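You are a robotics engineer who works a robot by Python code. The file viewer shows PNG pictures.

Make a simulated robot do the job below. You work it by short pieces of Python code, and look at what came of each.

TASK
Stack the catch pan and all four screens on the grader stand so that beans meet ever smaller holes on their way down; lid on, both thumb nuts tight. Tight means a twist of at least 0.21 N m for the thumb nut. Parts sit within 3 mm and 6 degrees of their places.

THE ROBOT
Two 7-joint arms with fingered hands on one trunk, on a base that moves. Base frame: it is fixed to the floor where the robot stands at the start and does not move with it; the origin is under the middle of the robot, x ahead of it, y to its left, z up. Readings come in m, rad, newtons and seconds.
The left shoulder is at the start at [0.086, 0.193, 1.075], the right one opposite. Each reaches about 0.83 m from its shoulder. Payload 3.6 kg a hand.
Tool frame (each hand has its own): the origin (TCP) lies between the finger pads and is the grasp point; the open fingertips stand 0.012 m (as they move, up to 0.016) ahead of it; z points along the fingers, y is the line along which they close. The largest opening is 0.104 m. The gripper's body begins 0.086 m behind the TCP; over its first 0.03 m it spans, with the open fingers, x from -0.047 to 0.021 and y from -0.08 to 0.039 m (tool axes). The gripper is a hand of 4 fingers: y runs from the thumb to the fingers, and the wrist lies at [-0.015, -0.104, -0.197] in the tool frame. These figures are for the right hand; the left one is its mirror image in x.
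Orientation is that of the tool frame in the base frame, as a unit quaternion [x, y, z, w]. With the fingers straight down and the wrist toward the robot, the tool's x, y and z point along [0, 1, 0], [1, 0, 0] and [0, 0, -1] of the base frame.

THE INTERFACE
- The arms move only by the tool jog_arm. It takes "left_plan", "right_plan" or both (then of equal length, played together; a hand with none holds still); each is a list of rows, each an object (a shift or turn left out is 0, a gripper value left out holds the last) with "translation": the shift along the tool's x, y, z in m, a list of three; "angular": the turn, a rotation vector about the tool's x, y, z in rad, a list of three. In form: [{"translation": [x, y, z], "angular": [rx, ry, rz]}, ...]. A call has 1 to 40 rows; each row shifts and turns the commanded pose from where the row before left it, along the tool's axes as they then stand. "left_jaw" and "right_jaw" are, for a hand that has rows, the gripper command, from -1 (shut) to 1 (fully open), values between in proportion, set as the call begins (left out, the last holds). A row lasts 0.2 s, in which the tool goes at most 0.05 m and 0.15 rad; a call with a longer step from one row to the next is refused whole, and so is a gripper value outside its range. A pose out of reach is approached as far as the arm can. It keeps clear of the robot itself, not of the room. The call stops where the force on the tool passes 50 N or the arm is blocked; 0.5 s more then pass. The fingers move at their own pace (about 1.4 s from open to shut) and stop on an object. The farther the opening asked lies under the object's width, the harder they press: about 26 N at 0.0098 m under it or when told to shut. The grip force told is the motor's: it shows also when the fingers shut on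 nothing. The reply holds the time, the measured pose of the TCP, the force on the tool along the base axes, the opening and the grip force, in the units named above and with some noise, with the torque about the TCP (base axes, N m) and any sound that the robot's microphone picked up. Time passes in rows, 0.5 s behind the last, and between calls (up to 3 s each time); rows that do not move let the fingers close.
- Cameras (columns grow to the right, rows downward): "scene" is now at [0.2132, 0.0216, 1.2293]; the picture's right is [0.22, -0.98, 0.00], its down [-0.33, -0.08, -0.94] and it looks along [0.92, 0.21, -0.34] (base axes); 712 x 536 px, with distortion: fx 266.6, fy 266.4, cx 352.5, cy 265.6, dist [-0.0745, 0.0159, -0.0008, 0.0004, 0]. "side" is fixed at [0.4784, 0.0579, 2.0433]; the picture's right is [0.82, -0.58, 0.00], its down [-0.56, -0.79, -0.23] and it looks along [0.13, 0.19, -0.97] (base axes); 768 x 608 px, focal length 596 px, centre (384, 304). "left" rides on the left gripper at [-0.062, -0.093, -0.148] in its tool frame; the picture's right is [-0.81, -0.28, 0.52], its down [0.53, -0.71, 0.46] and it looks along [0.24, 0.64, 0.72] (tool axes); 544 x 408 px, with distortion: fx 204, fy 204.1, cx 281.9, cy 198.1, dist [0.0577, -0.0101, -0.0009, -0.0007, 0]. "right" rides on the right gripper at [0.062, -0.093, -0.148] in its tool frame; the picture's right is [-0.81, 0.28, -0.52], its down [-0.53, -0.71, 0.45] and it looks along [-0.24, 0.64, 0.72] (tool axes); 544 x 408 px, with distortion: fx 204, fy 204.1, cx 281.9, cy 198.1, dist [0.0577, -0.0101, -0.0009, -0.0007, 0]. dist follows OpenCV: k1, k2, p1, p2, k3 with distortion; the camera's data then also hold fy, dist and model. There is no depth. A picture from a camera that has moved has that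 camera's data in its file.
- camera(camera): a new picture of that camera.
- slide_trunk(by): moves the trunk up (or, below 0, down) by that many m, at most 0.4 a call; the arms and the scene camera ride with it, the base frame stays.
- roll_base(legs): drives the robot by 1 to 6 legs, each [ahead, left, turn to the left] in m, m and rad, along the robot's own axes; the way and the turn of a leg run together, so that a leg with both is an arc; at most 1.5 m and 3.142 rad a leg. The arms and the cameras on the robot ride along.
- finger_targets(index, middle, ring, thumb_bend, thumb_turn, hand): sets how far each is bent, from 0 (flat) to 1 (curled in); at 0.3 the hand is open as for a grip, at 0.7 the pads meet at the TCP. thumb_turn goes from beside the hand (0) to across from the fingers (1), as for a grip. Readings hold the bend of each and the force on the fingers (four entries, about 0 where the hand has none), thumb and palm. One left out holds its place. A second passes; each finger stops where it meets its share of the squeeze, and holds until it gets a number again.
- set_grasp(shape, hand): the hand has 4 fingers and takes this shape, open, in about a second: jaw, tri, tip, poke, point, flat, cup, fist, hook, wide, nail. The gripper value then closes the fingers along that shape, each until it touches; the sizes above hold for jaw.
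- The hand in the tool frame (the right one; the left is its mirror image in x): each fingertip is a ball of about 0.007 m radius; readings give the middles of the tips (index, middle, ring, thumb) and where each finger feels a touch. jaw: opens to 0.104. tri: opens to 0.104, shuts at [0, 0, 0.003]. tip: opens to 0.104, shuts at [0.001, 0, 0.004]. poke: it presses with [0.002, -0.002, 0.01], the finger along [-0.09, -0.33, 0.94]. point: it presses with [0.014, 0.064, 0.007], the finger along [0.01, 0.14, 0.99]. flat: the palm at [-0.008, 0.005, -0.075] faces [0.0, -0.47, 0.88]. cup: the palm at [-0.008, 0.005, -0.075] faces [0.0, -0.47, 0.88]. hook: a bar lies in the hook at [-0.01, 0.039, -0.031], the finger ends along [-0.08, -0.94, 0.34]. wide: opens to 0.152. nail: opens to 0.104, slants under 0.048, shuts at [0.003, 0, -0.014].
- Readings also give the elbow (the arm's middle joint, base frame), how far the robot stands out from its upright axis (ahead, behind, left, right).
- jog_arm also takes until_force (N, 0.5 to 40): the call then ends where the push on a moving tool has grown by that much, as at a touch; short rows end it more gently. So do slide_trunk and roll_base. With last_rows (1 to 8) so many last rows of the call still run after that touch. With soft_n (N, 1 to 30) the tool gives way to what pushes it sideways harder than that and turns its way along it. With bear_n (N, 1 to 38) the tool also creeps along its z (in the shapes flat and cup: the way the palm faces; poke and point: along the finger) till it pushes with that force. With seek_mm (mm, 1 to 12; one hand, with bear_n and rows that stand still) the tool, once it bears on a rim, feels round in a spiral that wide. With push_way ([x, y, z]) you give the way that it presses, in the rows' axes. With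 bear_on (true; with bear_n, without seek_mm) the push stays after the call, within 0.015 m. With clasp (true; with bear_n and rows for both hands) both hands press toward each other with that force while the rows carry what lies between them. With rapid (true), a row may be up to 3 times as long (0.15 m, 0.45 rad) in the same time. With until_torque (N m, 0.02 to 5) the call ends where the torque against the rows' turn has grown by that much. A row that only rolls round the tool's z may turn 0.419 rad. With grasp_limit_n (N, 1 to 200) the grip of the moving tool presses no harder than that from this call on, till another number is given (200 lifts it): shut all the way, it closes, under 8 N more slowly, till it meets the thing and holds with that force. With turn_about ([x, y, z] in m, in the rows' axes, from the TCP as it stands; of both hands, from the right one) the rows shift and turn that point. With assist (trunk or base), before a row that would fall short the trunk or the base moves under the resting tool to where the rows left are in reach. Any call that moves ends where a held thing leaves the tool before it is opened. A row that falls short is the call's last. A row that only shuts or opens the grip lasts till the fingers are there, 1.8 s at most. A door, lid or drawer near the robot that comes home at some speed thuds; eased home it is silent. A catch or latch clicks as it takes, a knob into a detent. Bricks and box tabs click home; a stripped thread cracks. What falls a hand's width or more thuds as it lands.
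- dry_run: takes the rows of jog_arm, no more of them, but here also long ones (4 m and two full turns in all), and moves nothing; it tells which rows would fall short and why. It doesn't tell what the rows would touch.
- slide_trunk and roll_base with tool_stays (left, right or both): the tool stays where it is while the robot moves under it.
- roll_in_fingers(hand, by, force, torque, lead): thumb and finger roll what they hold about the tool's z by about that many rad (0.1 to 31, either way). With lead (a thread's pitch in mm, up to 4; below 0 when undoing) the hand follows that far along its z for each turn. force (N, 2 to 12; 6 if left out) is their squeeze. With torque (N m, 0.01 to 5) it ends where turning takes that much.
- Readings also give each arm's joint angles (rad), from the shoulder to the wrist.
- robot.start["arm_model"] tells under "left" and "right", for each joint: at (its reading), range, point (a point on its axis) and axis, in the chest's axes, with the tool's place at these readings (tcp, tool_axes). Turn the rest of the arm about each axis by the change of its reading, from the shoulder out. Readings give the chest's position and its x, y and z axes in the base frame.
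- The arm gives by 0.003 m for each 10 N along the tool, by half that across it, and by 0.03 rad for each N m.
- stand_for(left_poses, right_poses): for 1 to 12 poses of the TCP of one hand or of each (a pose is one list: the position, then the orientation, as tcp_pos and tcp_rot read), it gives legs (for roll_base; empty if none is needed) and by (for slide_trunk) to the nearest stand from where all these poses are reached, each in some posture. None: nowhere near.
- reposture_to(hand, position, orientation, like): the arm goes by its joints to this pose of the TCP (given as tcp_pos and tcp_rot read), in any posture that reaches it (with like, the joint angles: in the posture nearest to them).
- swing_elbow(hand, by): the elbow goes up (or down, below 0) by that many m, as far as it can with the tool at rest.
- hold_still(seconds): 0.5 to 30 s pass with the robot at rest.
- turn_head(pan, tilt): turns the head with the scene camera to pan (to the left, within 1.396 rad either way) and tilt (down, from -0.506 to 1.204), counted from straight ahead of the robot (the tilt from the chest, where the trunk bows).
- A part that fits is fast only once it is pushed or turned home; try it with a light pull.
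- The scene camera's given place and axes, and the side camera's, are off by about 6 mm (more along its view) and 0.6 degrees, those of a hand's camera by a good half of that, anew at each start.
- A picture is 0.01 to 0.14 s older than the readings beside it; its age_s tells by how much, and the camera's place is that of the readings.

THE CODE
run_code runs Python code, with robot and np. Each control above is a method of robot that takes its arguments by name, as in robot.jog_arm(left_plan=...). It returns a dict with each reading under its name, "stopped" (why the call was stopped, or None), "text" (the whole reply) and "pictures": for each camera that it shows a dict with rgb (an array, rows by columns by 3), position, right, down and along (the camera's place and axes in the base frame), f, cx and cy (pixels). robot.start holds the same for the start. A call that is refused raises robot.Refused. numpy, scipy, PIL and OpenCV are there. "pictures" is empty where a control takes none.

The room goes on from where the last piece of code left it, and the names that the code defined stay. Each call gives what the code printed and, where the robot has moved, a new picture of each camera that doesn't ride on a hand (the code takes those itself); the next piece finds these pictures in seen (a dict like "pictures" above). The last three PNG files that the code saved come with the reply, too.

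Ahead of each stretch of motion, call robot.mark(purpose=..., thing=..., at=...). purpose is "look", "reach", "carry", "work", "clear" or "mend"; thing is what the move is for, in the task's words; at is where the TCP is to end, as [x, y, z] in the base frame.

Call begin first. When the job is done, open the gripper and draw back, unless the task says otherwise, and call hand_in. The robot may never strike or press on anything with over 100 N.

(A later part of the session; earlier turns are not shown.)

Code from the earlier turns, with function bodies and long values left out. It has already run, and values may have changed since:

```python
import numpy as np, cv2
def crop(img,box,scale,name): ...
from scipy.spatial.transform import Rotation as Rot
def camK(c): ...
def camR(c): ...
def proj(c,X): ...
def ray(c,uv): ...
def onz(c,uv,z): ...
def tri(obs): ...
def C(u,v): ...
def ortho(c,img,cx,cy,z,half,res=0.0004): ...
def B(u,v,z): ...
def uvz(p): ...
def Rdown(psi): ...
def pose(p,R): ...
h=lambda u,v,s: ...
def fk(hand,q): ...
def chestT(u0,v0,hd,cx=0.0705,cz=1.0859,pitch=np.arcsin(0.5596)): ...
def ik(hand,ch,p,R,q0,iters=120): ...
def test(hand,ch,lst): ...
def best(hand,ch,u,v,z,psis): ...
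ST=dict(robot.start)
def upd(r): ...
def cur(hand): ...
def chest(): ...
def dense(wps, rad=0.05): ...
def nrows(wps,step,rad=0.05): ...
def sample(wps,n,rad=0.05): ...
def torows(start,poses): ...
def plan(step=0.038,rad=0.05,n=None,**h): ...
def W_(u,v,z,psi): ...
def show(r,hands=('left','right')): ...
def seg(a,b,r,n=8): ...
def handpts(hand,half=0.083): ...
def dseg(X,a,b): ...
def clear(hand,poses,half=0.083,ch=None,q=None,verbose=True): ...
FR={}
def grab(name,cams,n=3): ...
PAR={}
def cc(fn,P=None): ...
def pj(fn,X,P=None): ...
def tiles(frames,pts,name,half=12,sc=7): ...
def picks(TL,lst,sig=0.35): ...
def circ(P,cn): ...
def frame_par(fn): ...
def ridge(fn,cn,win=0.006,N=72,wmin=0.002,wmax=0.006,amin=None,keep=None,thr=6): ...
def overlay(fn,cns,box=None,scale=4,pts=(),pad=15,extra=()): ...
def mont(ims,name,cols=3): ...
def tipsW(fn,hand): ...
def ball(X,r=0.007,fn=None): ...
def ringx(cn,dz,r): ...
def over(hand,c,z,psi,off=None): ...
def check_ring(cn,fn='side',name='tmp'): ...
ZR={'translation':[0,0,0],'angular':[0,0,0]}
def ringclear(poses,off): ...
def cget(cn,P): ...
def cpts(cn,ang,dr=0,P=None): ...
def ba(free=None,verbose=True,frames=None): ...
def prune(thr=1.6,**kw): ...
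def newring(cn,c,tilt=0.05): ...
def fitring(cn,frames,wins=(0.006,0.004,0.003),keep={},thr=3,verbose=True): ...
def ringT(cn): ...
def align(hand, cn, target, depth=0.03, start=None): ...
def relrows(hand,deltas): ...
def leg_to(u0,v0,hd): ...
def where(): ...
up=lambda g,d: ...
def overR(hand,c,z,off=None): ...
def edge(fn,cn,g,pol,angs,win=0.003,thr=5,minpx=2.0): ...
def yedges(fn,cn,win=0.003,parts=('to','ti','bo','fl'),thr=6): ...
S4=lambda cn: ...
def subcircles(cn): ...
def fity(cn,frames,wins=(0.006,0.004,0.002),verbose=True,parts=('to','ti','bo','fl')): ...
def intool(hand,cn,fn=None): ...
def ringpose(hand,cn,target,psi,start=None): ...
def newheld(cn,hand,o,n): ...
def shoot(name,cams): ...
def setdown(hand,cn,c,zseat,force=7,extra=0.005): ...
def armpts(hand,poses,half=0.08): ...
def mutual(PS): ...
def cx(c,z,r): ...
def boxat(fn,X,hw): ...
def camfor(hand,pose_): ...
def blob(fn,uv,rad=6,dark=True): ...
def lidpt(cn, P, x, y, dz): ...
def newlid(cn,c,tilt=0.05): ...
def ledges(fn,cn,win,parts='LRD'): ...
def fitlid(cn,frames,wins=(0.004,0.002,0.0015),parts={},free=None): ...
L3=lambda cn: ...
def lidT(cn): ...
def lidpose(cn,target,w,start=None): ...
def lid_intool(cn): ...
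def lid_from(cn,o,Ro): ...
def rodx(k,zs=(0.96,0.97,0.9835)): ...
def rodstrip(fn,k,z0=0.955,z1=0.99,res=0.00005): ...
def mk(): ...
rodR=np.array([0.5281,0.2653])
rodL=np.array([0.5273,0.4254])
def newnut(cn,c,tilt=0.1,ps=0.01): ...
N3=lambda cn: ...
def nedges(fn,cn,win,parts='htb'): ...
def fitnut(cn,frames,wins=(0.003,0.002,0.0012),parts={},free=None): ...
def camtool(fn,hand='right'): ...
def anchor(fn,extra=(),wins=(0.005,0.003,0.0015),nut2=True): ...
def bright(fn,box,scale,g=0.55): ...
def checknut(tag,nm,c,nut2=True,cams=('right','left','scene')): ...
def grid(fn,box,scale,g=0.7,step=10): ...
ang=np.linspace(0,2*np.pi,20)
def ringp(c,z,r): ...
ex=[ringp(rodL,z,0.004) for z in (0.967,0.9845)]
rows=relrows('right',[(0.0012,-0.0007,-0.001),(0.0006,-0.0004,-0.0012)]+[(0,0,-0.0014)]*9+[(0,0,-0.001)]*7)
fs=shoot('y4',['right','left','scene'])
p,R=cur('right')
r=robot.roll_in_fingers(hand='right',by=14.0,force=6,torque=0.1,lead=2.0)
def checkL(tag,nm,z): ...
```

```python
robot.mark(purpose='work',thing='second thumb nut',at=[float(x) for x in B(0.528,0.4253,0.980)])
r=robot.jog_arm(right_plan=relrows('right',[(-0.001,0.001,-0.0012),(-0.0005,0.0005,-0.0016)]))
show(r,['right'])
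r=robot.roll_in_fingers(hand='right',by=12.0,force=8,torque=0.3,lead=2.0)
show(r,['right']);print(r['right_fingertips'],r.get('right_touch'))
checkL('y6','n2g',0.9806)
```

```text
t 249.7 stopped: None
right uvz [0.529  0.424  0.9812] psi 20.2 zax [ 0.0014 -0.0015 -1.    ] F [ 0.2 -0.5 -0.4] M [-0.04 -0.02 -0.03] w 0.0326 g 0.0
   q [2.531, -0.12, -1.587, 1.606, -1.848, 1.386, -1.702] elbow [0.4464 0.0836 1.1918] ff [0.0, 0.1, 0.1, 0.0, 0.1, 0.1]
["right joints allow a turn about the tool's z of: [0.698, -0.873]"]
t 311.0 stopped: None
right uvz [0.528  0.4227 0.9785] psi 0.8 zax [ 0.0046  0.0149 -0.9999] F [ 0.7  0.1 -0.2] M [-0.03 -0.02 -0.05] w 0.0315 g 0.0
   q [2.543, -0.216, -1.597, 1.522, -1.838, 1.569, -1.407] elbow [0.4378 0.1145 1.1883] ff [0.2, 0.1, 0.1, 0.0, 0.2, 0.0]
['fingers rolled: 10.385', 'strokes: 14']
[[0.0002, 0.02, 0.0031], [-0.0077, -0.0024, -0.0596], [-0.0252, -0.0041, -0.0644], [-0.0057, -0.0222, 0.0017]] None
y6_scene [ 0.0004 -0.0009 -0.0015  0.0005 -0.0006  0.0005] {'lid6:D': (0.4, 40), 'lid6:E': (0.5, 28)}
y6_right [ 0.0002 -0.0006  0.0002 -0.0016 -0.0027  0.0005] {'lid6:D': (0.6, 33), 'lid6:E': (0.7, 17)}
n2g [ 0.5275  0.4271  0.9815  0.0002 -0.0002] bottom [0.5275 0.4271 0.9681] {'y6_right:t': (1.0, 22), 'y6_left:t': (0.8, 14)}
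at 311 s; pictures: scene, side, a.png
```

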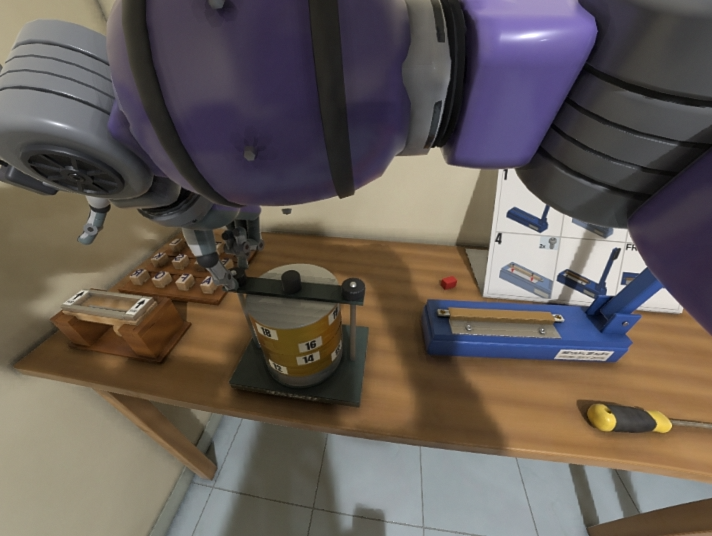

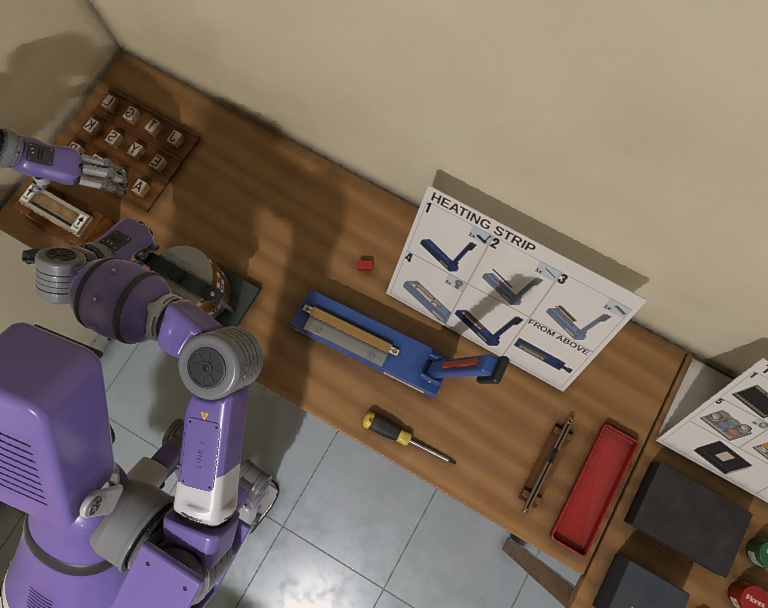

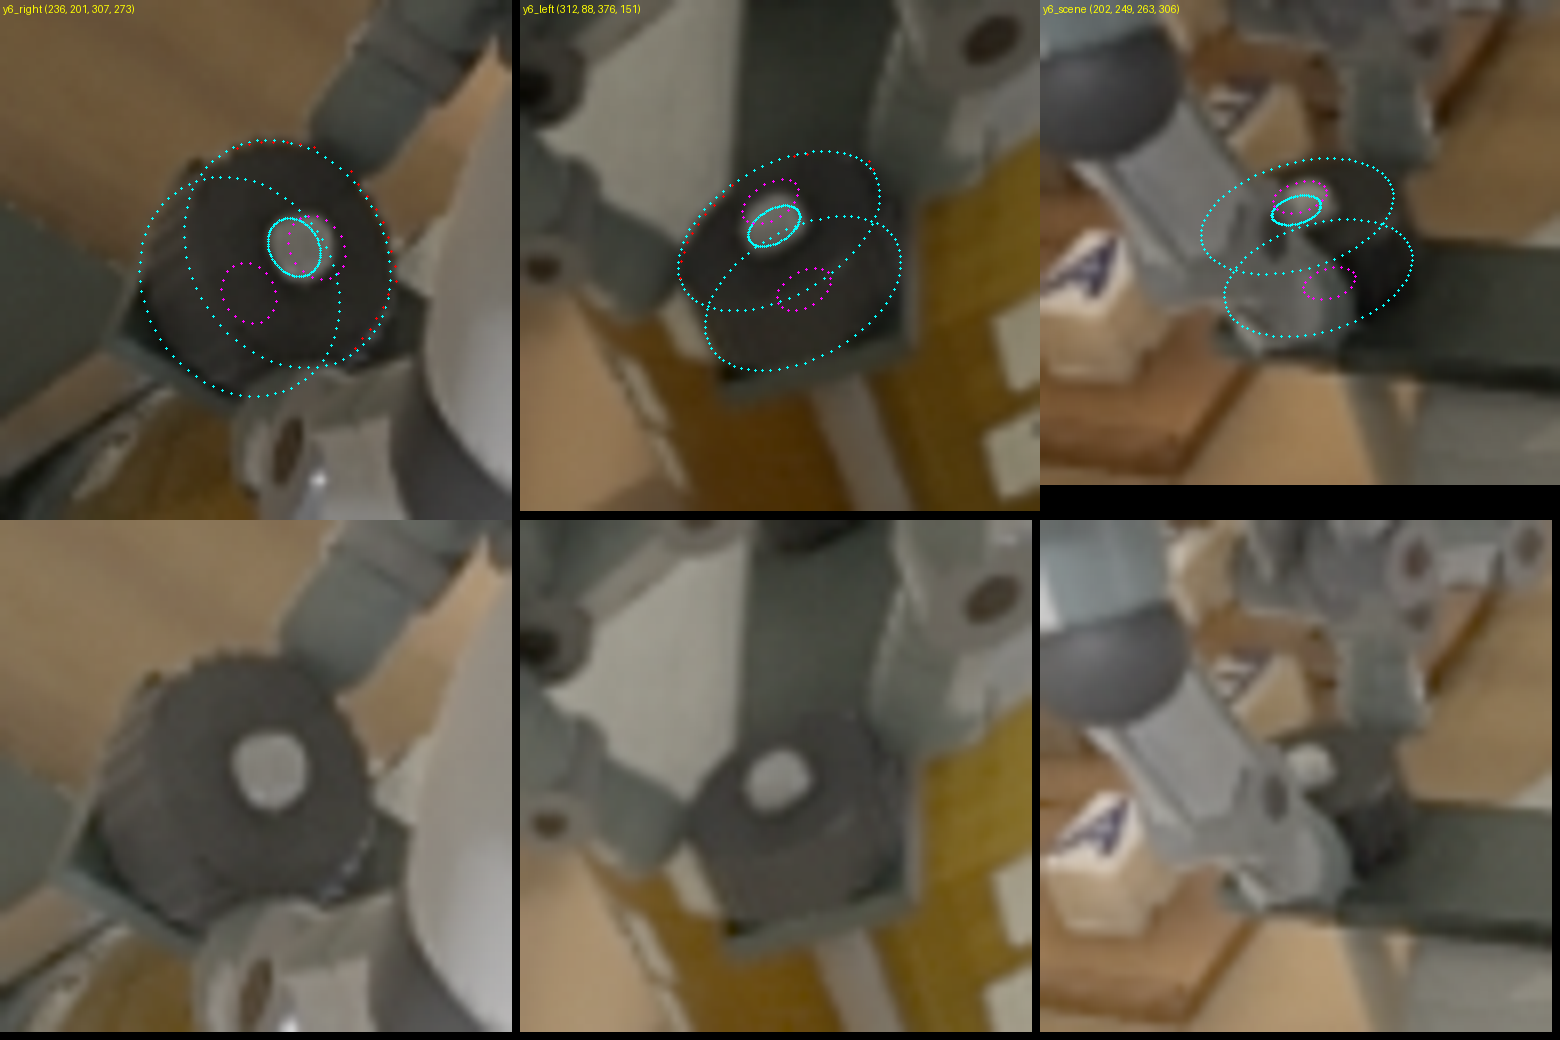

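```python
print(r['text']);print({k:v for k,v in r.items() if k not in('pictures','text') and not k.startswith(('left_','right_'))})
```

```text
time_s: 311.0
left_tcp_pos: [0.2764, 0.7632, 1.0001]
left_tcp_rot: [0.887, 0.461, -0.003, -0.002]
left_contact_force: [-0.3, 0.1, 0.9]
left_mean force: [-0.03, -0.07, -0.08]
left_moment: [0.03, 0.02, 0.0]
left_gripper_width: 0.144
left_grasp_force: 0.2
left_shape: wide
left_bend: [0.18, 0.19, 0.16, 0.0, 1.0]
left_finger forces: [0.1, 0.0, 0.0, 0.0, 0.0, 0.0]
left_fingertips: [[-0.006, 0.0784, -0.0109], [0.0116, 0.0793, -0.0089], [0.0283, 0.079, -0.0116], [0.0003, -0.0804, -0.0119]]
left_joint angles: [-0.257, 1.822, 1.059, 1.538, 2.211, -1.344, -0.855]
left_elbow: [-0.0648, 0.7416, 1.1354]
right_tcp_pos: [0.3045, 0.6039, 0.9785]
right_tcp_rot: [0.535, 0.845, 0.006, -0.005]
right_contact_force: [0.6, 0.4, -0.2]
right_mean force: [0.72, -2.33, -0.55]
right_moment: [-0.02, -0.03, -0.05]
right_gripper_width: 0.0315
right_grasp_force: 0.0
right_shape: tip
right_bend: [0.6, 1.0, 1.0, 0.57, 1.0]
right_finger forces: [0.2, 0.1, 0.1, 0.0, 0.2, 0.0]
right_fingertips: [[0.0002, 0.02, 0.0031], [-0.0077, -0.0024, -0.0596], [-0.0252, -0.0041, -0.0644], [-0.0057, -0.0222, 0.0017]]
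right_joint angles: [2.543, -0.216, -1.597, 1.522, -1.838, 1.569, -1.407]
right_elbow: [0.3506, 0.2861, 1.1883]
trunk travel left (down, up): [-0.309, 0.227]
robot x, y, heading: [-0.0178, 0.2213, 0.428]
stands out: [0.568, 0.283, 0.576, 0.26]
chest position: [0.0433, 0.2546, 1.0902]
chest axes: [[0.7569, 0.3429, -0.5564], [-0.4127, 0.9109, 0.0], [0.5068, 0.2296, 0.8309]]
head pan, tilt: [0.15, 0.649]
fingers rolled: 10.385
strokes: 14
{'stopped': None, 'time_s': 311.0, 'trunk travel left (down, up)': [-0.309, 0.227], 'robot x, y, heading': [-0.0178, 0.2213, 0.428], 'stands out': [0.568, 0.283, 0.576, 0.26], 'chest position': [0.0433, 0.2546, 1.0902], 'chest axes': [[0.7569, 0.3429, -0.5564], [-0.4127, 0.9109, 0.0], [0.5068, 0.2296, 0.8309]], 'head pan, tilt': [0.15, 0.649], 'fingers rolled': 10.385, 'strokes': 14}
at 311 s; pictures: none, as the robot has not moved
```

```python
nL=(0.5277,0.4257)
gT=over('right',nL,0.9797,25,(0,0))
robot.mark(purpose='work',thing='second thumb nut',at=[float(x) for x in gT[0]])
pl,PS=plan(step=0.002,rad=0.1,right=[gT]);print(len(PS['right']))
r=robot.jog_arm(right_jaw=-0.28,**pl);show(r,['right']);print(r['right_fingertips'])
r=robot.jog_arm(right_plan=[ZR]*3,right_jaw=-1,grasp_limit_n=22);show(r,['right']);print(r['right_fingertips'],r.get('right_touch'))
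fs=shoot('y7',['right','left'])
mont([bright(fn,boxat(fn,np.array([rodL[0],rodL[1],0.98]),45),6) for fn in fs],'a.png',3)
```

```text
62
Traceback (most recent call last):
  File "code97", line 6, in <module>
    r=robot.jog_arm(right_jaw=-0.28,**pl);show(r,['right']);print(r['right_fingertips'])
Refused: the rows must be a list of 1 to 40 entries
at 311 s; pictures: none, as the robot has not moved
```

```python
pl,PS=plan(n=5,right=[gT]);print([(uvz(p_),round(np.degrees(np.arctan2(*uvz(R_[:,1])[[1,0]])),1)) for p_,R_ in PS['right']])
print(max(np.linalg.norm(x['angular']) for x in pl['right_plan']))
r=robot.jog_arm(right_jaw=-0.28,**pl);show(r,['right']);print(r['right_fingertips'])
r=robot.jog_arm(right_plan=[ZR]*3,right_jaw=-1,grasp_limit_n=22);show(r,['right']);print(r['right_fingertips'],r.get('right_touch'))
fs=shoot('y7',['right','left'])
mont([bright(fn,boxat(fn,np.array([rodL[0],rodL[1],0.98]),45),6) for fn in fs],'a.png',3)
```

```text
[(array([0.5279, 0.4231, 0.9786]), np.float64(3.7)), (array([0.5279, 0.4238, 0.9789]), np.float64(9.7)), (array([0.5278, 0.4248, 0.9793]), np.float64(17.3)), (array([0.5277, 0.4254, 0.9796]), np.float64(22.4)), (array([0.5277, 0.4257, 0.9797]), np.float64(25.0))]
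0.13368314515655816
t 312.4 stopped: None
right uvz [0.5282 0.426  0.9791] psi 24.9 zax [ 0.0014 -0.0014 -1.    ] F [-1.   0.2  0. ] M [-0.    0.02 -0.02] w 0.0363 g 0.1
   q [2.496, -0.099, -1.569, 1.616, -1.869, 1.354, -1.789] elbow [0.4529 0.0791 1.1801] ff [0.0, 0.0, 0.0, 0.1, 0.1, 0.0]
["right joints allow a turn about the tool's z of: [0.698, -0.873]"]
[[-0.0001, 0.0262, 0.0045], [-0.0097, -0.0038, -0.0467], [-0.0251, -0.0073, -0.0557], [-0.001, -0.0257, 0.0027]]
t 314.3 stopped: None
right uvz [0.5281 0.4261 0.9788] psi 24.9 zax [ 0.0014 -0.0014 -1.    ] F [0.7 0.5 0. ] M [ 0.02 -0.01  0.07] w 0.0229 g 21.7
   q [2.496, -0.099, -1.569, 1.616, -1.869, 1.354, -1.787] elbow [0.4529 0.0791 1.1801] ff [20.1, 0.1, 0.1, 0.1, 19.9, 0.1]
["right joints allow a turn about the tool's z of: [0.698, -0.873]"]
[[0.0014, 0.0163, 0.0037], [-0.0086, -0.0035, -0.0572], [-0.0255, -0.0057, -0.0629], [-0.0006, -0.02, 0.0028]] [[-0.0002, 0.0132, 0.0032], None, None, [-0.0003, -0.0167, 0.0027]]
at 314 s; pictures: scene, side, a.png
```

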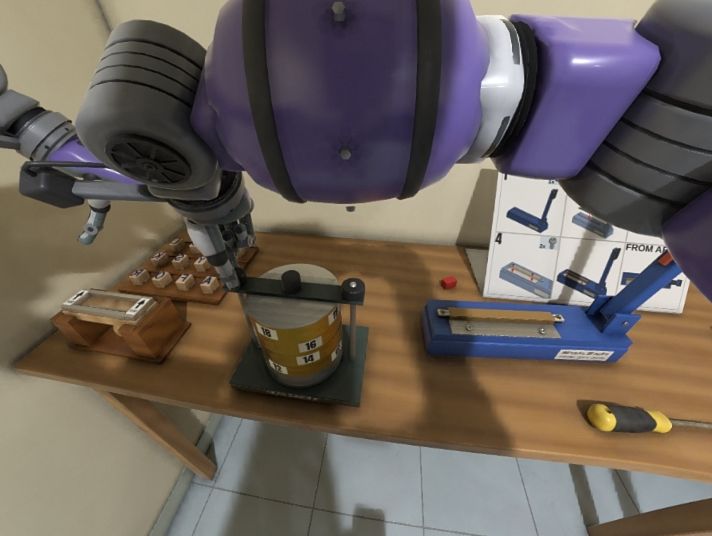

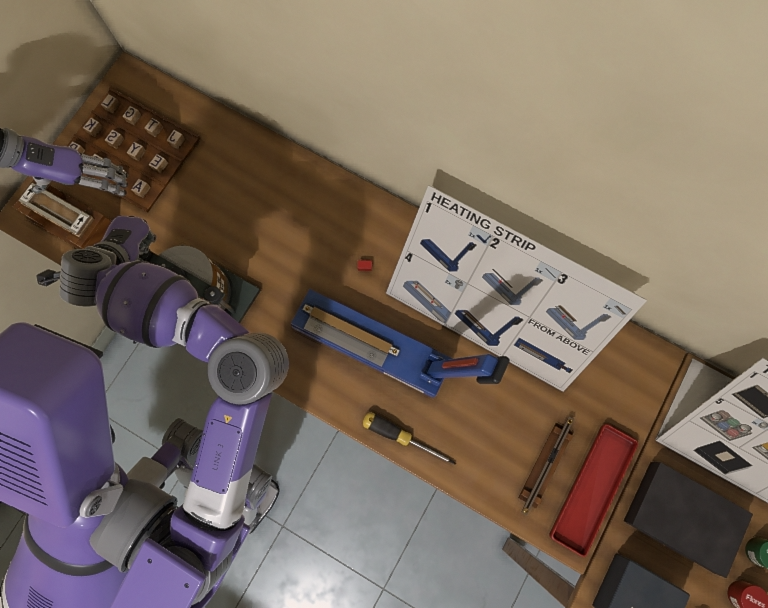

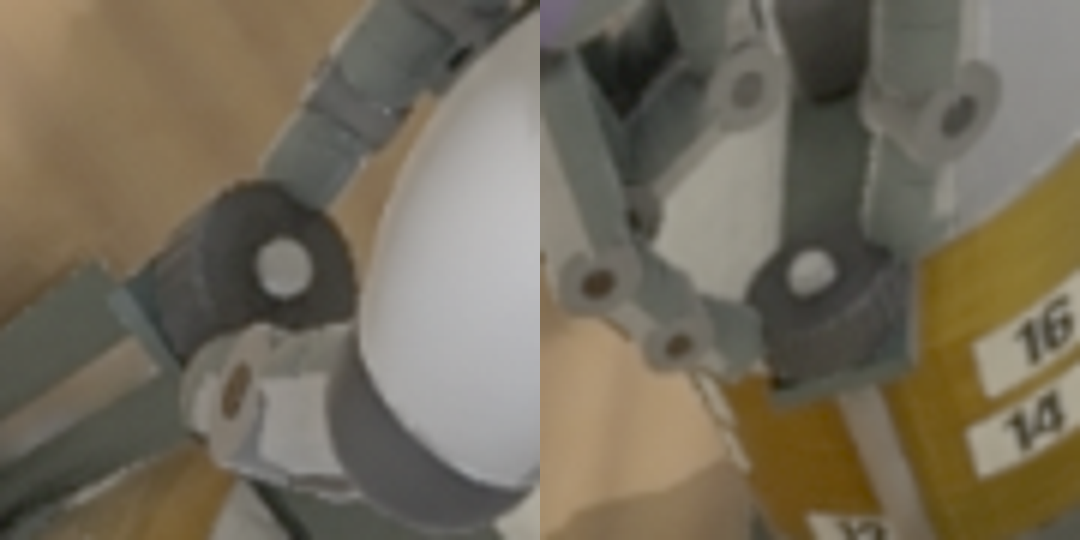

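```python
rows=[{'translation':[0,0,0],'angular':[0,0,0.03]}]*20
r=robot.jog_arm(right_plan=rows,until_torque=0.26,turn_about=[0,-0.0017,0])
show(r,['right']);print(r['right_fingertips'],r.get('right_touch'))
Ms=[]
for i in range(6):
    q=robot.camera(camera='right')
    if 'right_moment' in q: Ms.append(uvz(q['right_moment']))
print(np.round(Ms,2))
fs=shoot('y8',['right','left'])
mont([bright(fn,boxat(fn,np.array([rodL[0],rodL[1],0.98]),45),6) for fn in fs],'a.png',3)
```

```text
t 320.3 stopped: stopped in row 17 (right hand): the torque grew by the amount asked; the commanded pose is now the measured one
right uvz [0.5288 0.4256 0.9798] psi -1.6 zax [ 0.0028 -0.0006 -1.    ] F [-0.2  0.1  1. ] M [-0.   -0.01  0.32] w 0.0228 g 22.0
   q [2.548, -0.246, -1.599, 1.484, -1.822, 1.597, -1.391] elbow [0.4316 0.1235 1.1901] ff [21.8, 0.0, 0.1, 0.0, 22.2, 0.0]
["right joints allow a turn about the tool's z of: [0.349, -1.396]", 'stopped in row 17 (right hand): the torque grew by the amount asked; the commanded pose is now the measured one']
[[0.004, 0.017, 0.004], [-0.0092, -0.0017, -0.0596], [-0.0248, -0.0042, -0.0647], [0.0016, -0.0201, 0.003]] [[0.0016, 0.0135, 0.0038], None, None, [0.001, -0.0149, 0.0021]]
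[]
at 320 s; pictures: scene, side, a.png
```

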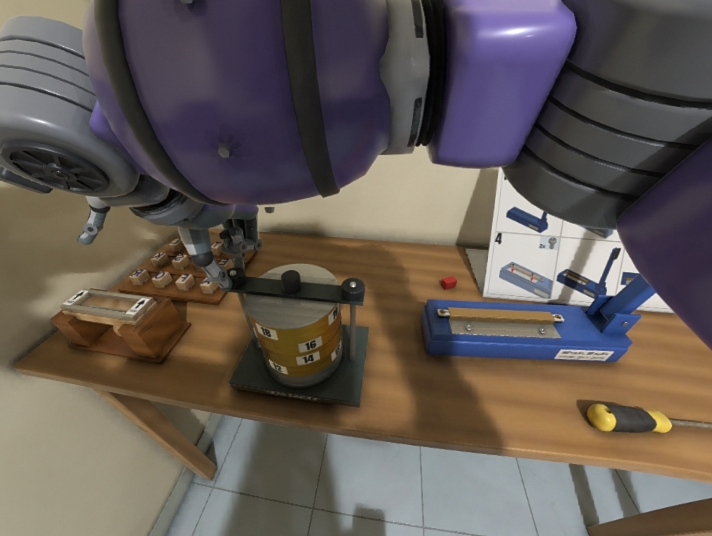

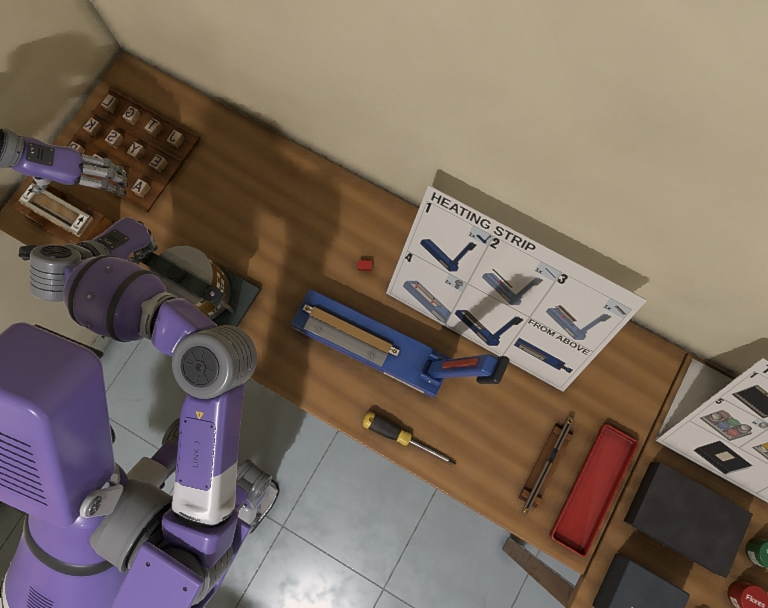

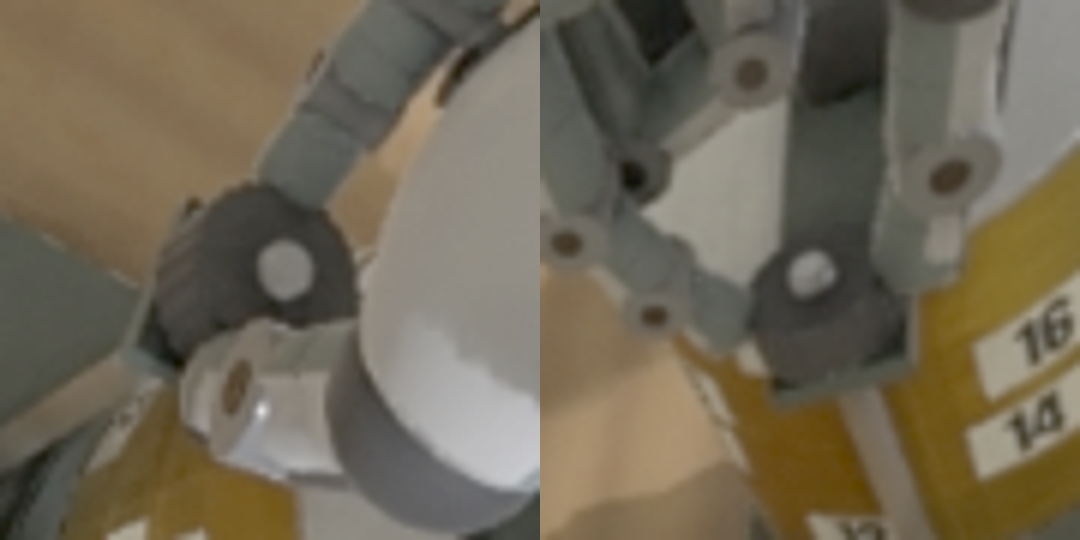

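```python
nR=(0.5284,0.2650)
gR=over('right',nR,0.9808,30,(0,-0.0003))
robot.mark(purpose='clear',thing='second thumb nut',at=[float(x) for x in up(cur('right'),0.03)[0]])
r=robot.jog_arm(right_plan=[ZR],right_jaw=-0.17);show(r,['right']);print(r['right_fingertips'])
robot.mark(purpose='reach',thing='first thumb nut',at=[float(x) for x in gR[0]])
wps=[up(cur('right'),0.025),over('right',(0.528,0.395),1.018,5,(0,0)),over('right',(0.528,0.295),1.018,25,(0,0)),up(gR,0.026),up(gR,0.012)]
pl,PS=plan(step=0.026,rad=0.1,right=wps)
print([(uvz(p_).round(3).tolist(),round(np.degrees(np.arctan2(*uvz(R_[:,1])[[1,0]])))) for p_,R_ in PS['right']])
d=robot.dry_run(**pl)['text'];print(d[:40]);assert d.startswith('every row')
r=robot.jog_arm(**pl);show(r,['right']);print(r['right_fingertips'])
fs=shoot('y9',['right','left','scene'])
for fn in fs: anchor(fn,nut2=False)
newnut('n1e',[0.5286,0.2648,0.9806,0,0],0.003);fitnut('n1e',fs,parts={f:'t' for f in fs})
newnut('n2h',[0.5275,0.426,0.9806,0,0],0.003);fitnut('n2h',fs,parts={f:'t' for f in fs})
mont([overlay(fn,N3(nm),scale=520,pad=14) for nm in ('n1e','n2h') for fn in fs],'a.png',3)
```

```text
t 321.8 stopped: None
right uvz [0.5289 0.4257 0.9799] psi -2.0 zax [ 0.0011 -0.0017 -1.    ] F [ 0.4 -0.1  0.4] M [-0.01  0.   -0.02] w 0.0431 g 0.1
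   q [2.55, -0.25, -1.599, 1.478, -1.82, 1.602, -1.386] elbow [0.4336 0.1253 1.1884] ff [0.0, 0.0, 0.1, 0.0, 0.1, 0.0]
["right joints allow a turn about the tool's z of: [0.349, -1.396]"]
[[-0.0001, 0.0283, 0.0037], [-0.0093, -0.0042, -0.0483], [-0.0254, -0.0069, -0.0561], [-0.0005, -0.03, 0.0032]]
[([0.529, 0.426, 0.988], -2), ([0.529, 0.423, 1.003], -1), ([0.528, 0.408, 1.012], 2), ([0.528, 0.392, 1.017], 6), ([0.528, 0.375, 1.018], 9), ([0.528, 0.357, 1.018], 13), ([0.528, 0.34, 1.018], 16), ([0.528, 0.322, 1.018], 20), ([0.528, 0.305, 1.018], 23), ([0.528, 0.287, 1.015], 26), ([0.529, 0.272, 1.009], 29), ([0.529, 0.265, 1.0], 30), ([0.529, 0.265, 0.993], 30)]
every row is in reach
right fingertips a
t 324.9 stopped: None
right uvz [0.5291 0.2642 0.9921] psi 30.1 zax [ 0.0027  0.003  -1.    ] F [-0.   0.2 -0.8] M [0. 0. 0.] w 0.0431 g 0.1
   q [2.452, 0.449, -1.491, 2.084, -1.834, 1.349, -1.96] elbow [ 0.4428 -0.0904  1.1649] ff [0.0, 0.0, 0.0, 0.1, 0.0, 0.0]
["right joints allow a turn about the tool's z of: [5.585, -0.698]"]
[[-0.0001, 0.0283, 0.0037], [-0.0086, -0.0044, -0.0465], [-0.0254, -0.0069, -0.0561], [-0.0005, -0.03, 0.0032]]
y9_right [ 0.001   0.0007  0.0004  0.0003 -0.0011  0.0005] {'lid6:D': (0.3, 53), 'lid6:E': (0.4, 20)}
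y9_left [-0.0006  0.0005 -0.0002  0.0006 -0.0003  0.0002] {'lid6:D': (0.5, 42), 'lid6:E': (0.5, 24)}
y9_scene [ 0.0001 -0.0004 -0.0012 -0.0005 -0.0008  0.0011] {'lid6:D': (0.4, 45), 'lid6:E': (0.6, 28)}
n1e [ 0.5296  0.2648  0.9809  0.0004 -0.0002] bottom [0.5296 0.2648 0.9675] {'y9_right:t': (0.3, 24), 'y9_left:t': (0.5, 24), 'y9_scene:t': (0.8, 21)}
n2h [0.5285 0.4259 0.9806 0.0005 0.0004] bottom [0.5285 0.4259 0.9672] {'y9_right:t': (0.5, 22), 'y9_left:t': (0.4, 11), 'y9_scene:t': (0.5, 24)}
at 325 s; pictures: scene, side, a.png
```

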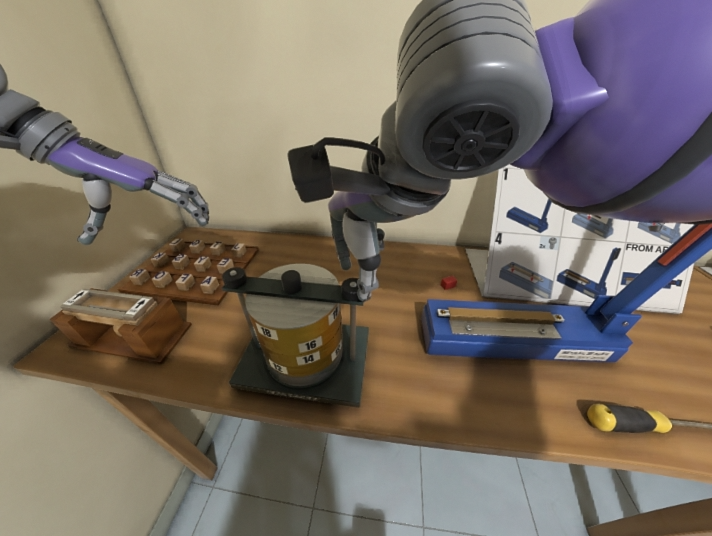

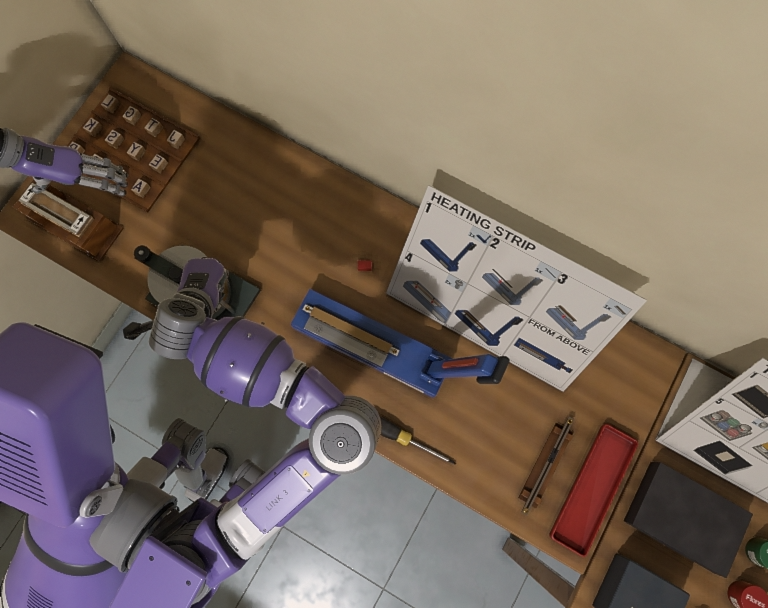

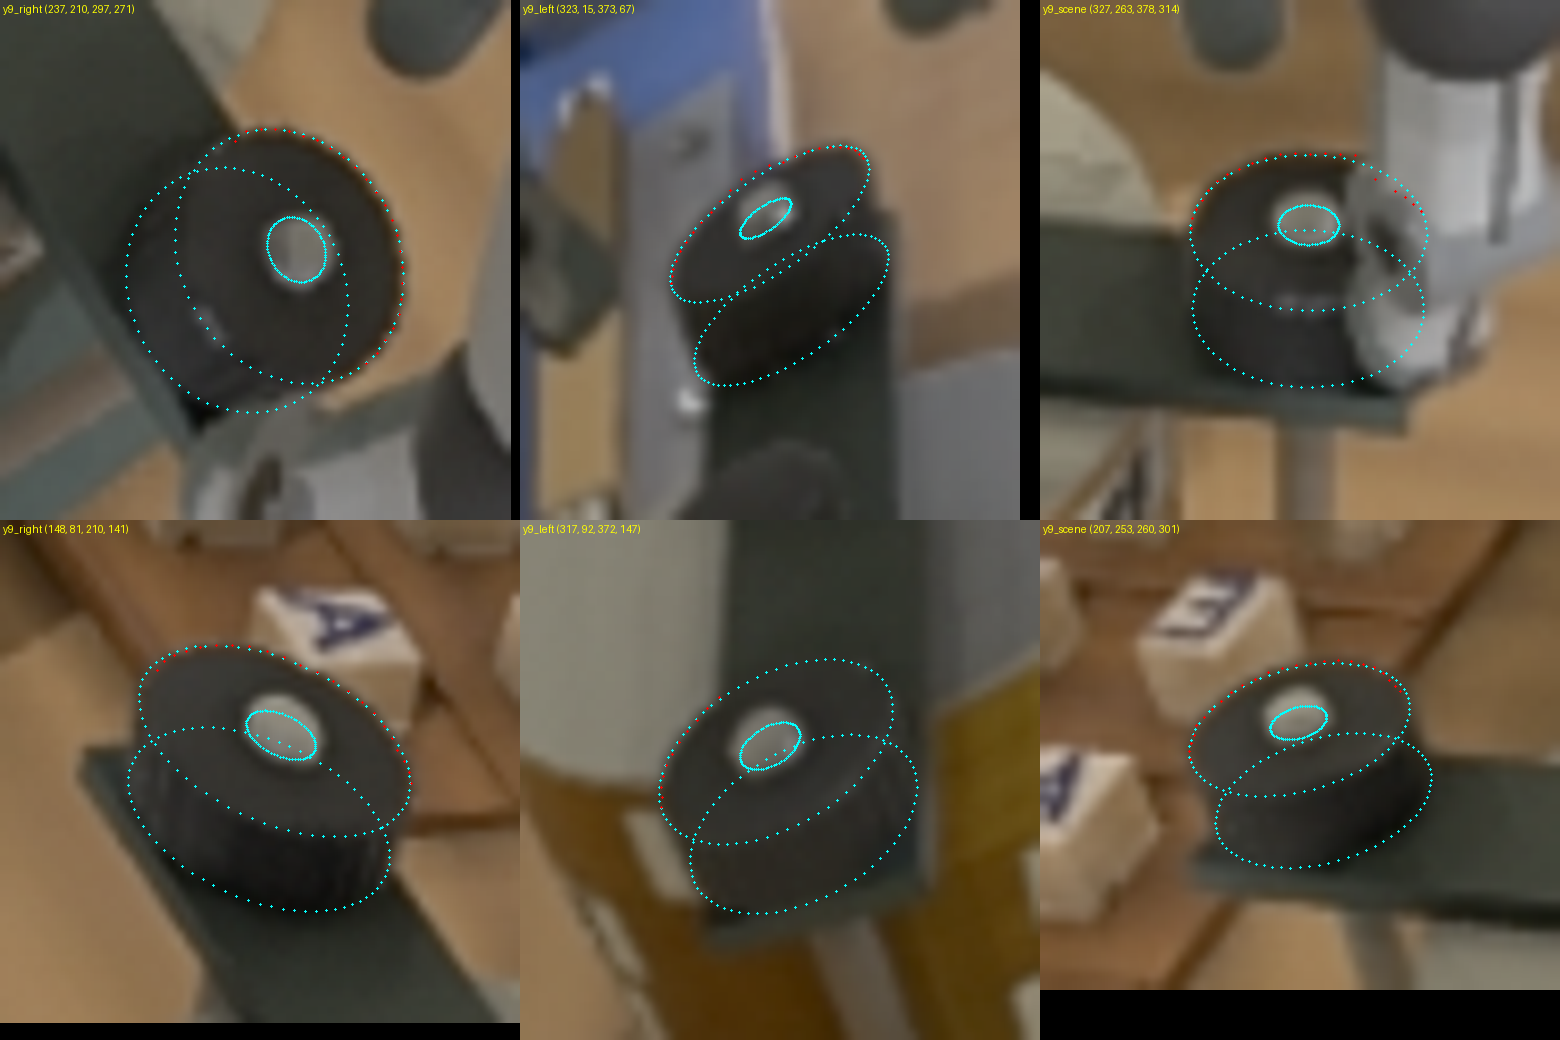

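```python
gR=overR('right',(0.5287,0.2650),0.9798,(0,-0.0008))
pl,PS=plan(n=3,right=[gR])
r=robot.jog_arm(right_jaw=-0.25,**pl);show(r,['right'])
robot.mark(purpose='work',thing='first thumb nut',at=[float(x) for x in gR[0]])
r=robot.jog_arm(right_plan=[ZR],right_jaw=-1,grasp_limit_n=22);show(r,['right']);print(r['right_fingertips'],r.get('right_touch'))
rows=[{'translation':[0,0,0],'angular':[0,0,0.045]}]*40
print(robot.dry_run(right_plan=rows)['text'][:400])
p,R=cur('right');q=ST['right_joint angles']
for a in np.arange(0.2,2.01,0.2):
    print(round(a,1),end=' ');q=clear('right',[(p,R@Rot.from_rotvec([0,0,a]).as_matrix())],half=0.025,q=q)
```

```text
t 325.8 stopped: None
right uvz [0.5298 0.267  0.9803] psi 29.9 zax [-0.007  -0.0017 -1.    ] F [ 0.7  0.3 -0.4] M [-0.01 -0.03 -0.01] w 0.0388 g 0.0
   q [2.431, 0.443, -1.506, 2.089, -1.859, 1.342, -1.948] elbow [ 0.4425 -0.0884  1.1577] ff [0.1, 0.1, 0.0, 0.0, 0.1, 0.0]
["right joints allow a turn about the tool's z of: [5.411, -0.698]"]
t 326.9 stopped: None
right uvz [0.5294 0.2648 0.9804] psi 29.9 zax [-0.007  -0.0017 -1.    ] F [ 0.4 -1.4 -0.5] M [ 0.03 -0.03 -0.04] w 0.0254 g 21.9
   q [2.431, 0.445, -1.506, 2.089, -1.859, 1.342, -1.948] elbow [ 0.4425 -0.0884  1.1577] ff [17.7, 0.0, 0.0, 0.0, 17.7, 0.0]
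["right joints allow a turn about the tool's z of: [5.411, -0.698]"]
[[0.0019, 0.0191, 0.0043], [-0.0092, -0.0039, -0.0496], [-0.0248, -0.0069, -0.0573], [-0.0003, -0.0206, 0.0034]] [[0.0009, 0.0151, 0.0041], None, None, [0.0002, -0.0149, 0.0034]]
every row is in reach
right fingertips at the last pose, as now bent (base frame): [[0.385, 0.449, 0.976], [0.361, 0.459, 1.03], [0.347, 0.45, 1.038], [0.357, 0.477, 0.977]]
0.2 right margin (np.float64(0.42), 0, np.int64(4)) q [ 2.45  0.39 -1.51  2.09 -1.89  1.47 -1.73] elbow [ 0.45 -0.07  1.17] {('rodR', 'hand'): (0.011, 0, 27), ('stack', 'hand'): (0.04, 0, 0), ('barR', 'hand'): (0.014, 0, 0)}
0.4 right margin (np.float64(0.43), 0, np.int64(6)) q [ 2.49  0.32 -1.54  2.06 -1.87  1.58 -1.52] elbow [ 0.45 -0.05  1.18] {('rodR', 'hand'): (0.011, 0, 27), ('stack', 'hand'): (0.043, 0, 0), ('barR', 'hand'): (0.015, 0, 27)}
0.6 right margin (np.float64(0.35), 0, np.int64(6)) q [ 2.53  0.25 -1.58  2.02 -1.83  1.66 -1.32] elbow [ 0.45 -0.03  1.19] {('rodR', 'hand'): (0.011, 0, 27), ('stack', 'hand'): (0.046, 0, 0), ('barR', 'hand'): (0.015, 0, 27)}
0.8 right margin (np.float64(0.29), 0, np.int64(6)) q [ 2.58  0.18 -1.63  1.96 -1.75  1.72 -1.13] elbow [ 0.45 -0.01  1.21] {('rodR', 'hand'): (0.011, 0, 27), ('stack', 'hand'): (0.045, 0, 27), ('barR', 'hand'): (0.014, 0, 27)}
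1.0 right margin (np.float64(0.24), 0, np.int64(6)) q [ 2.63  0.11 -1.68  1.88 -1.66  1.77 -0.97] elbow [0.44 0.01 1.22] {('rodR', 'hand'): (0.011, 0, 27), ('stack', 'hand'): (0.042, 0, 27), ('barR', 'hand'): (0.013, 0, 27)}
1.2 right margin (np.float64(0.2), 0, np.int64(6)) q [ 2.67  0.05 -1.72  1.8  -1.55  1.81 -0.82] elbow [0.44 0.03 1.23] {('rodR', 'hand'): (0.011, 0, 27), ('stack', 'hand'): (0.039, 0, 27), ('barR', 'hand'): (0.012, 0, 27)}
1.4 right margin (np.float64(0.16), 0, np.int64(6)) q [ 2.69 -0.01 -1.76  1.7  -1.45  1.85 -0.68] elbow [0.43 0.05 1.23] {('rodR', 'hand'): (0.011, 0, 27), ('stack', 'hand'): (0.036, 0, 27), ('barR', 'hand'): (0.01, 0, 27)}
1.6 right margin (np.float64(0.12), 0, np.int64(6)) q [ 2.7  -0.07 -1.8   1.6  -1.34  1.88 -0.55] elbow [0.43 0.07 1.23] {('rodR', 'hand'): (0.011, 0, 27), ('stack', 'hand'): (0.034, 0, 27), ('barR', 'hand'): (0.008, 0, 27)}
1.8 right margin (np.float64(0.09), 0, np.int64(6)) q [ 2.71 -0.11 -1.84  1.49 -1.24  1.92 -0.43] elbow [0.43 0.08 1.23] {('rodR', 'hand'): (0.011, 0, 27), ('stack', 'hand'): (0.033, 0, 27), ('barR', 'hand'): (0.007, 0, 27)}
2.0 right margin (np.float64(0.05), 0, np.int64(6)) q [ 2.7  -0.15 -1.88  1.39 -1.14  1.96 -0.31] elbow [0.43 0.09 1.23] {('rodR', 'hand'): (0.011, 0, 27), ('stack', 'hand'): (0.032, 0, 27), ('barR', 'hand'): (0.006, 0, 27)}
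at 327 s; pictures: scene, side
```

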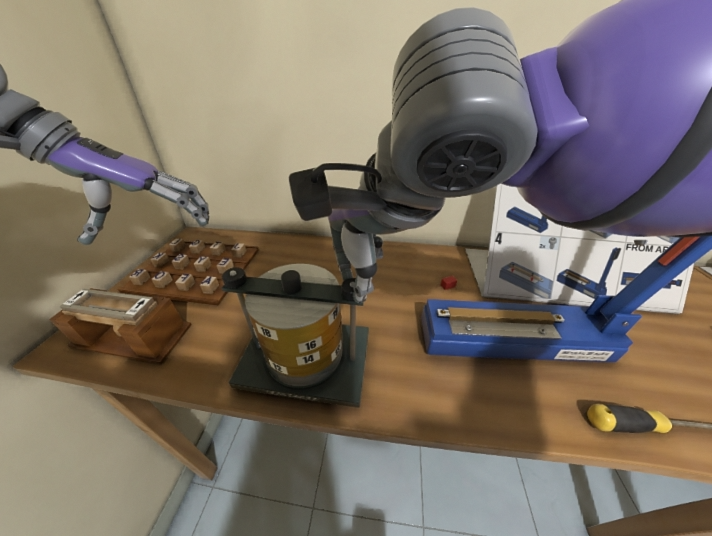

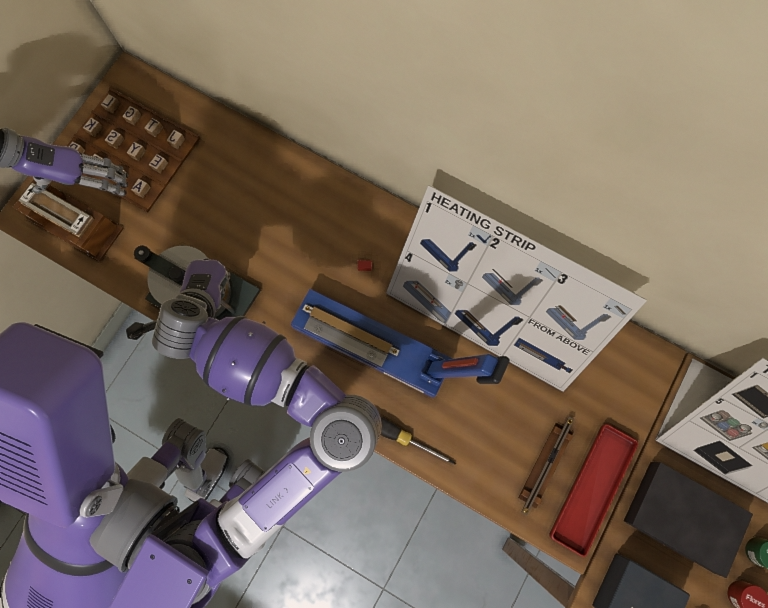

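```python
rows=[{'translation':[0,0,0],'angular':[0,0,0.04]}]*35
r=robot.jog_arm(right_plan=rows,until_torque=0.28,turn_about=[0.0005,-0.0003,0])
show(r,['right']);print(r['right_fingertips'],r.get('right_touch'))
fs=shoot('z0',['right','left','scene'])
mont([bright(fn,boxat(fn,np.array([rodR[0],rodR[1],0.98]),40),6.5) for fn in fs],'a.png',3)
```

```text
t 334.3 stopped: None
right uvz [0.5286 0.2652 0.98  ] psi -49.7 zax [ 0.0011 -0.0079 -1.    ] F [ 0.  -3.5 -0.4] M [-0.   -0.03  0.12] w 0.0211 g 22.2
   q [2.632, -0.005, -1.714, 1.707, -1.504, 1.902, -0.674] elbow [0.437  0.0488 1.2179] ff [21.3, 0.1, 0.0, 0.1, 19.4, 0.0]
["right joints allow a turn about the tool's z of: [4.014, -2.094]"]
[[0.0021, 0.0183, 0.0036], [-0.0083, -0.0032, -0.0586], [-0.0247, -0.0035, -0.0656], [0.0007, -0.02, 0.0027]] [[0.0019, 0.0131, 0.004], None, None, [0.0008, -0.0153, 0.0029]]
at 334 s; pictures: scene, side, a.png
```

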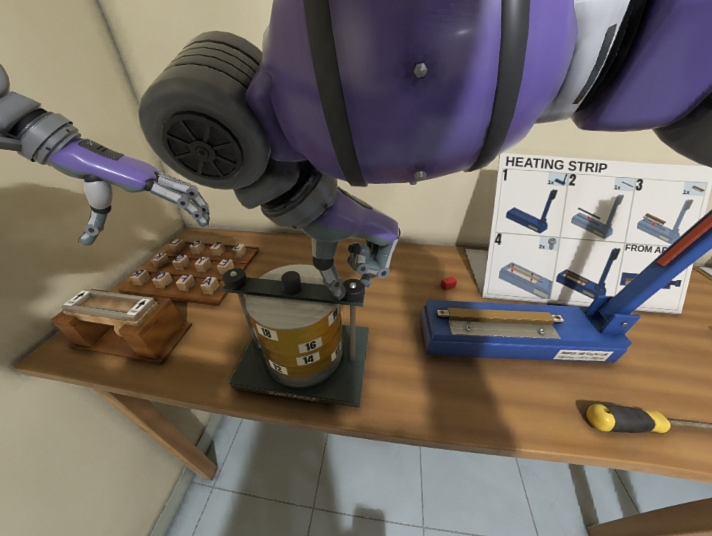

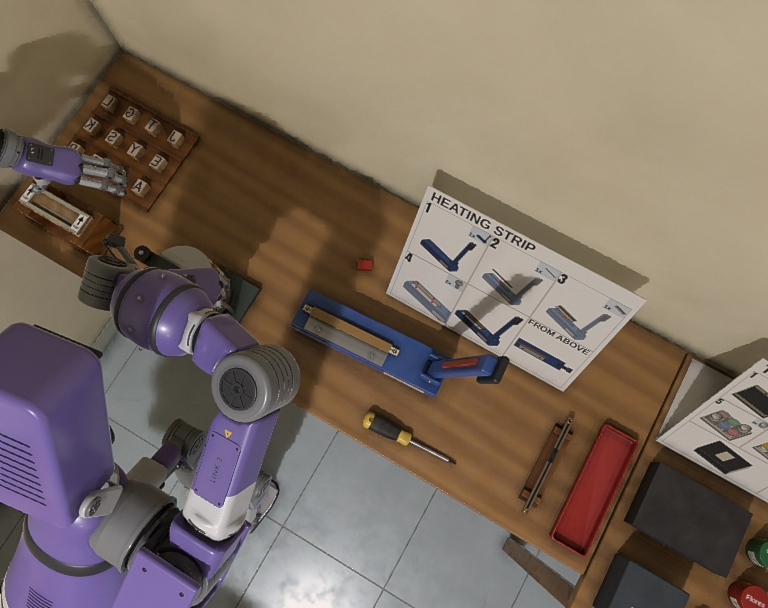

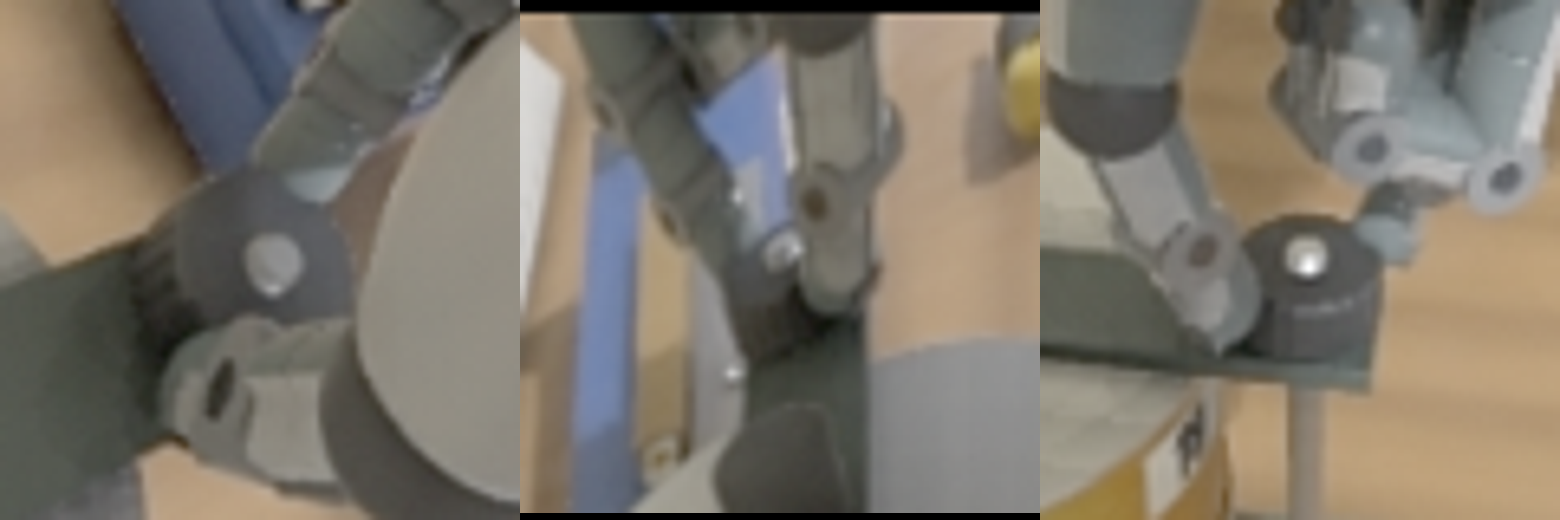

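```python
r=robot.jog_arm(right_plan=[ZR],right_jaw=-0.25);show(r,['right'])
gR=over('right',(0.5287,0.2650),0.9800,25,(0.0004,-0.0008))
p0,R0=cur('right');n=10
from scipy.spatial.transform import Slerp
sl=Slerp([0,1],Rot.from_matrix([R0,gR[1]]))
ts=np.cumsum([0.06,0.1]+[0.11]*6+[0.1,0.08]);ts/=ts[-1]
PSr=[(p0+(gR[0]-p0)*t,sl(t).as_matrix()) for t in ts]
rows=torows((p0,R0),PSr);print(max(np.linalg.norm(x['angular']) for x in rows))
r=robot.jog_arm(right_plan=rows);show(r,['right'])
r=robot.jog_arm(right_plan=[ZR],right_jaw=-1,grasp_limit_n=22);show(r,['right']);print(r['right_fingertips'],r.get('right_touch'))
```

```text
t 335.9 stopped: None
right uvz [0.5282 0.2657 0.9805] psi -50.0 zax [ 0.0005 -0.004  -1.    ] F [ 0.3 -0.6  1.2] M [ 0.01 -0.02 -0.02] w 0.0404 g 0.1
   q [2.632, -0.007, -1.714, 1.705, -1.503, 1.904, -0.67] elbow [0.4391 0.0493 1.2185] ff [0.1, 0.0, 0.0, 0.0, 0.0, 0.1]
["right joints allow a turn about the tool's z of: [4.014, -2.094]"]
0.14394819873627338
t 338.4 stopped: None
right uvz [0.5292 0.2655 0.9793] psi 25.1 zax [ 0.0014  0.0014 -1.    ] F [ 0.2 -0.4 -0.5] M [-0.02  0.01  0.01] w 0.0399 g 0.0
   q [2.55, 0.424, -1.625, 2.096, -1.836, 1.288, -1.817] elbow [ 0.4359 -0.0838  1.1917] ff [0.0, 0.0, 0.0, 0.1, 0.1, 0.0]
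["right joints allow a turn about the tool's z of: [5.236, -0.698]"]
t 339.9 stopped: None
right uvz [0.5288 0.2649 0.9793] psi 24.8 zax [ 0.  0. -1.] F [ 0.5 -0.2  0.1] M [-0.02 -0.   -0.03] w 0.0236 g 10.1
   q [2.55, 0.424, -1.627, 2.096, -1.836, 1.288, -1.813] elbow [ 0.4359 -0.0838  1.1917] ff [19.0, 0.0, 0.0, 0.1, 18.9, 0.0]
["right joints allow a turn about the tool's z of: [5.236, -0.698]"]
[[0.0004, 0.0183, 0.0032], [-0.0083, -0.0041, -0.0519], [-0.0253, -0.0073, -0.0617], [-0.0002, -0.0203, 0.0028]] [[0.0009, 0.0156, 0.0027], None, None, [0.001, -0.0151, 0.0034]]
at 340 s; pictures: scene, side
```

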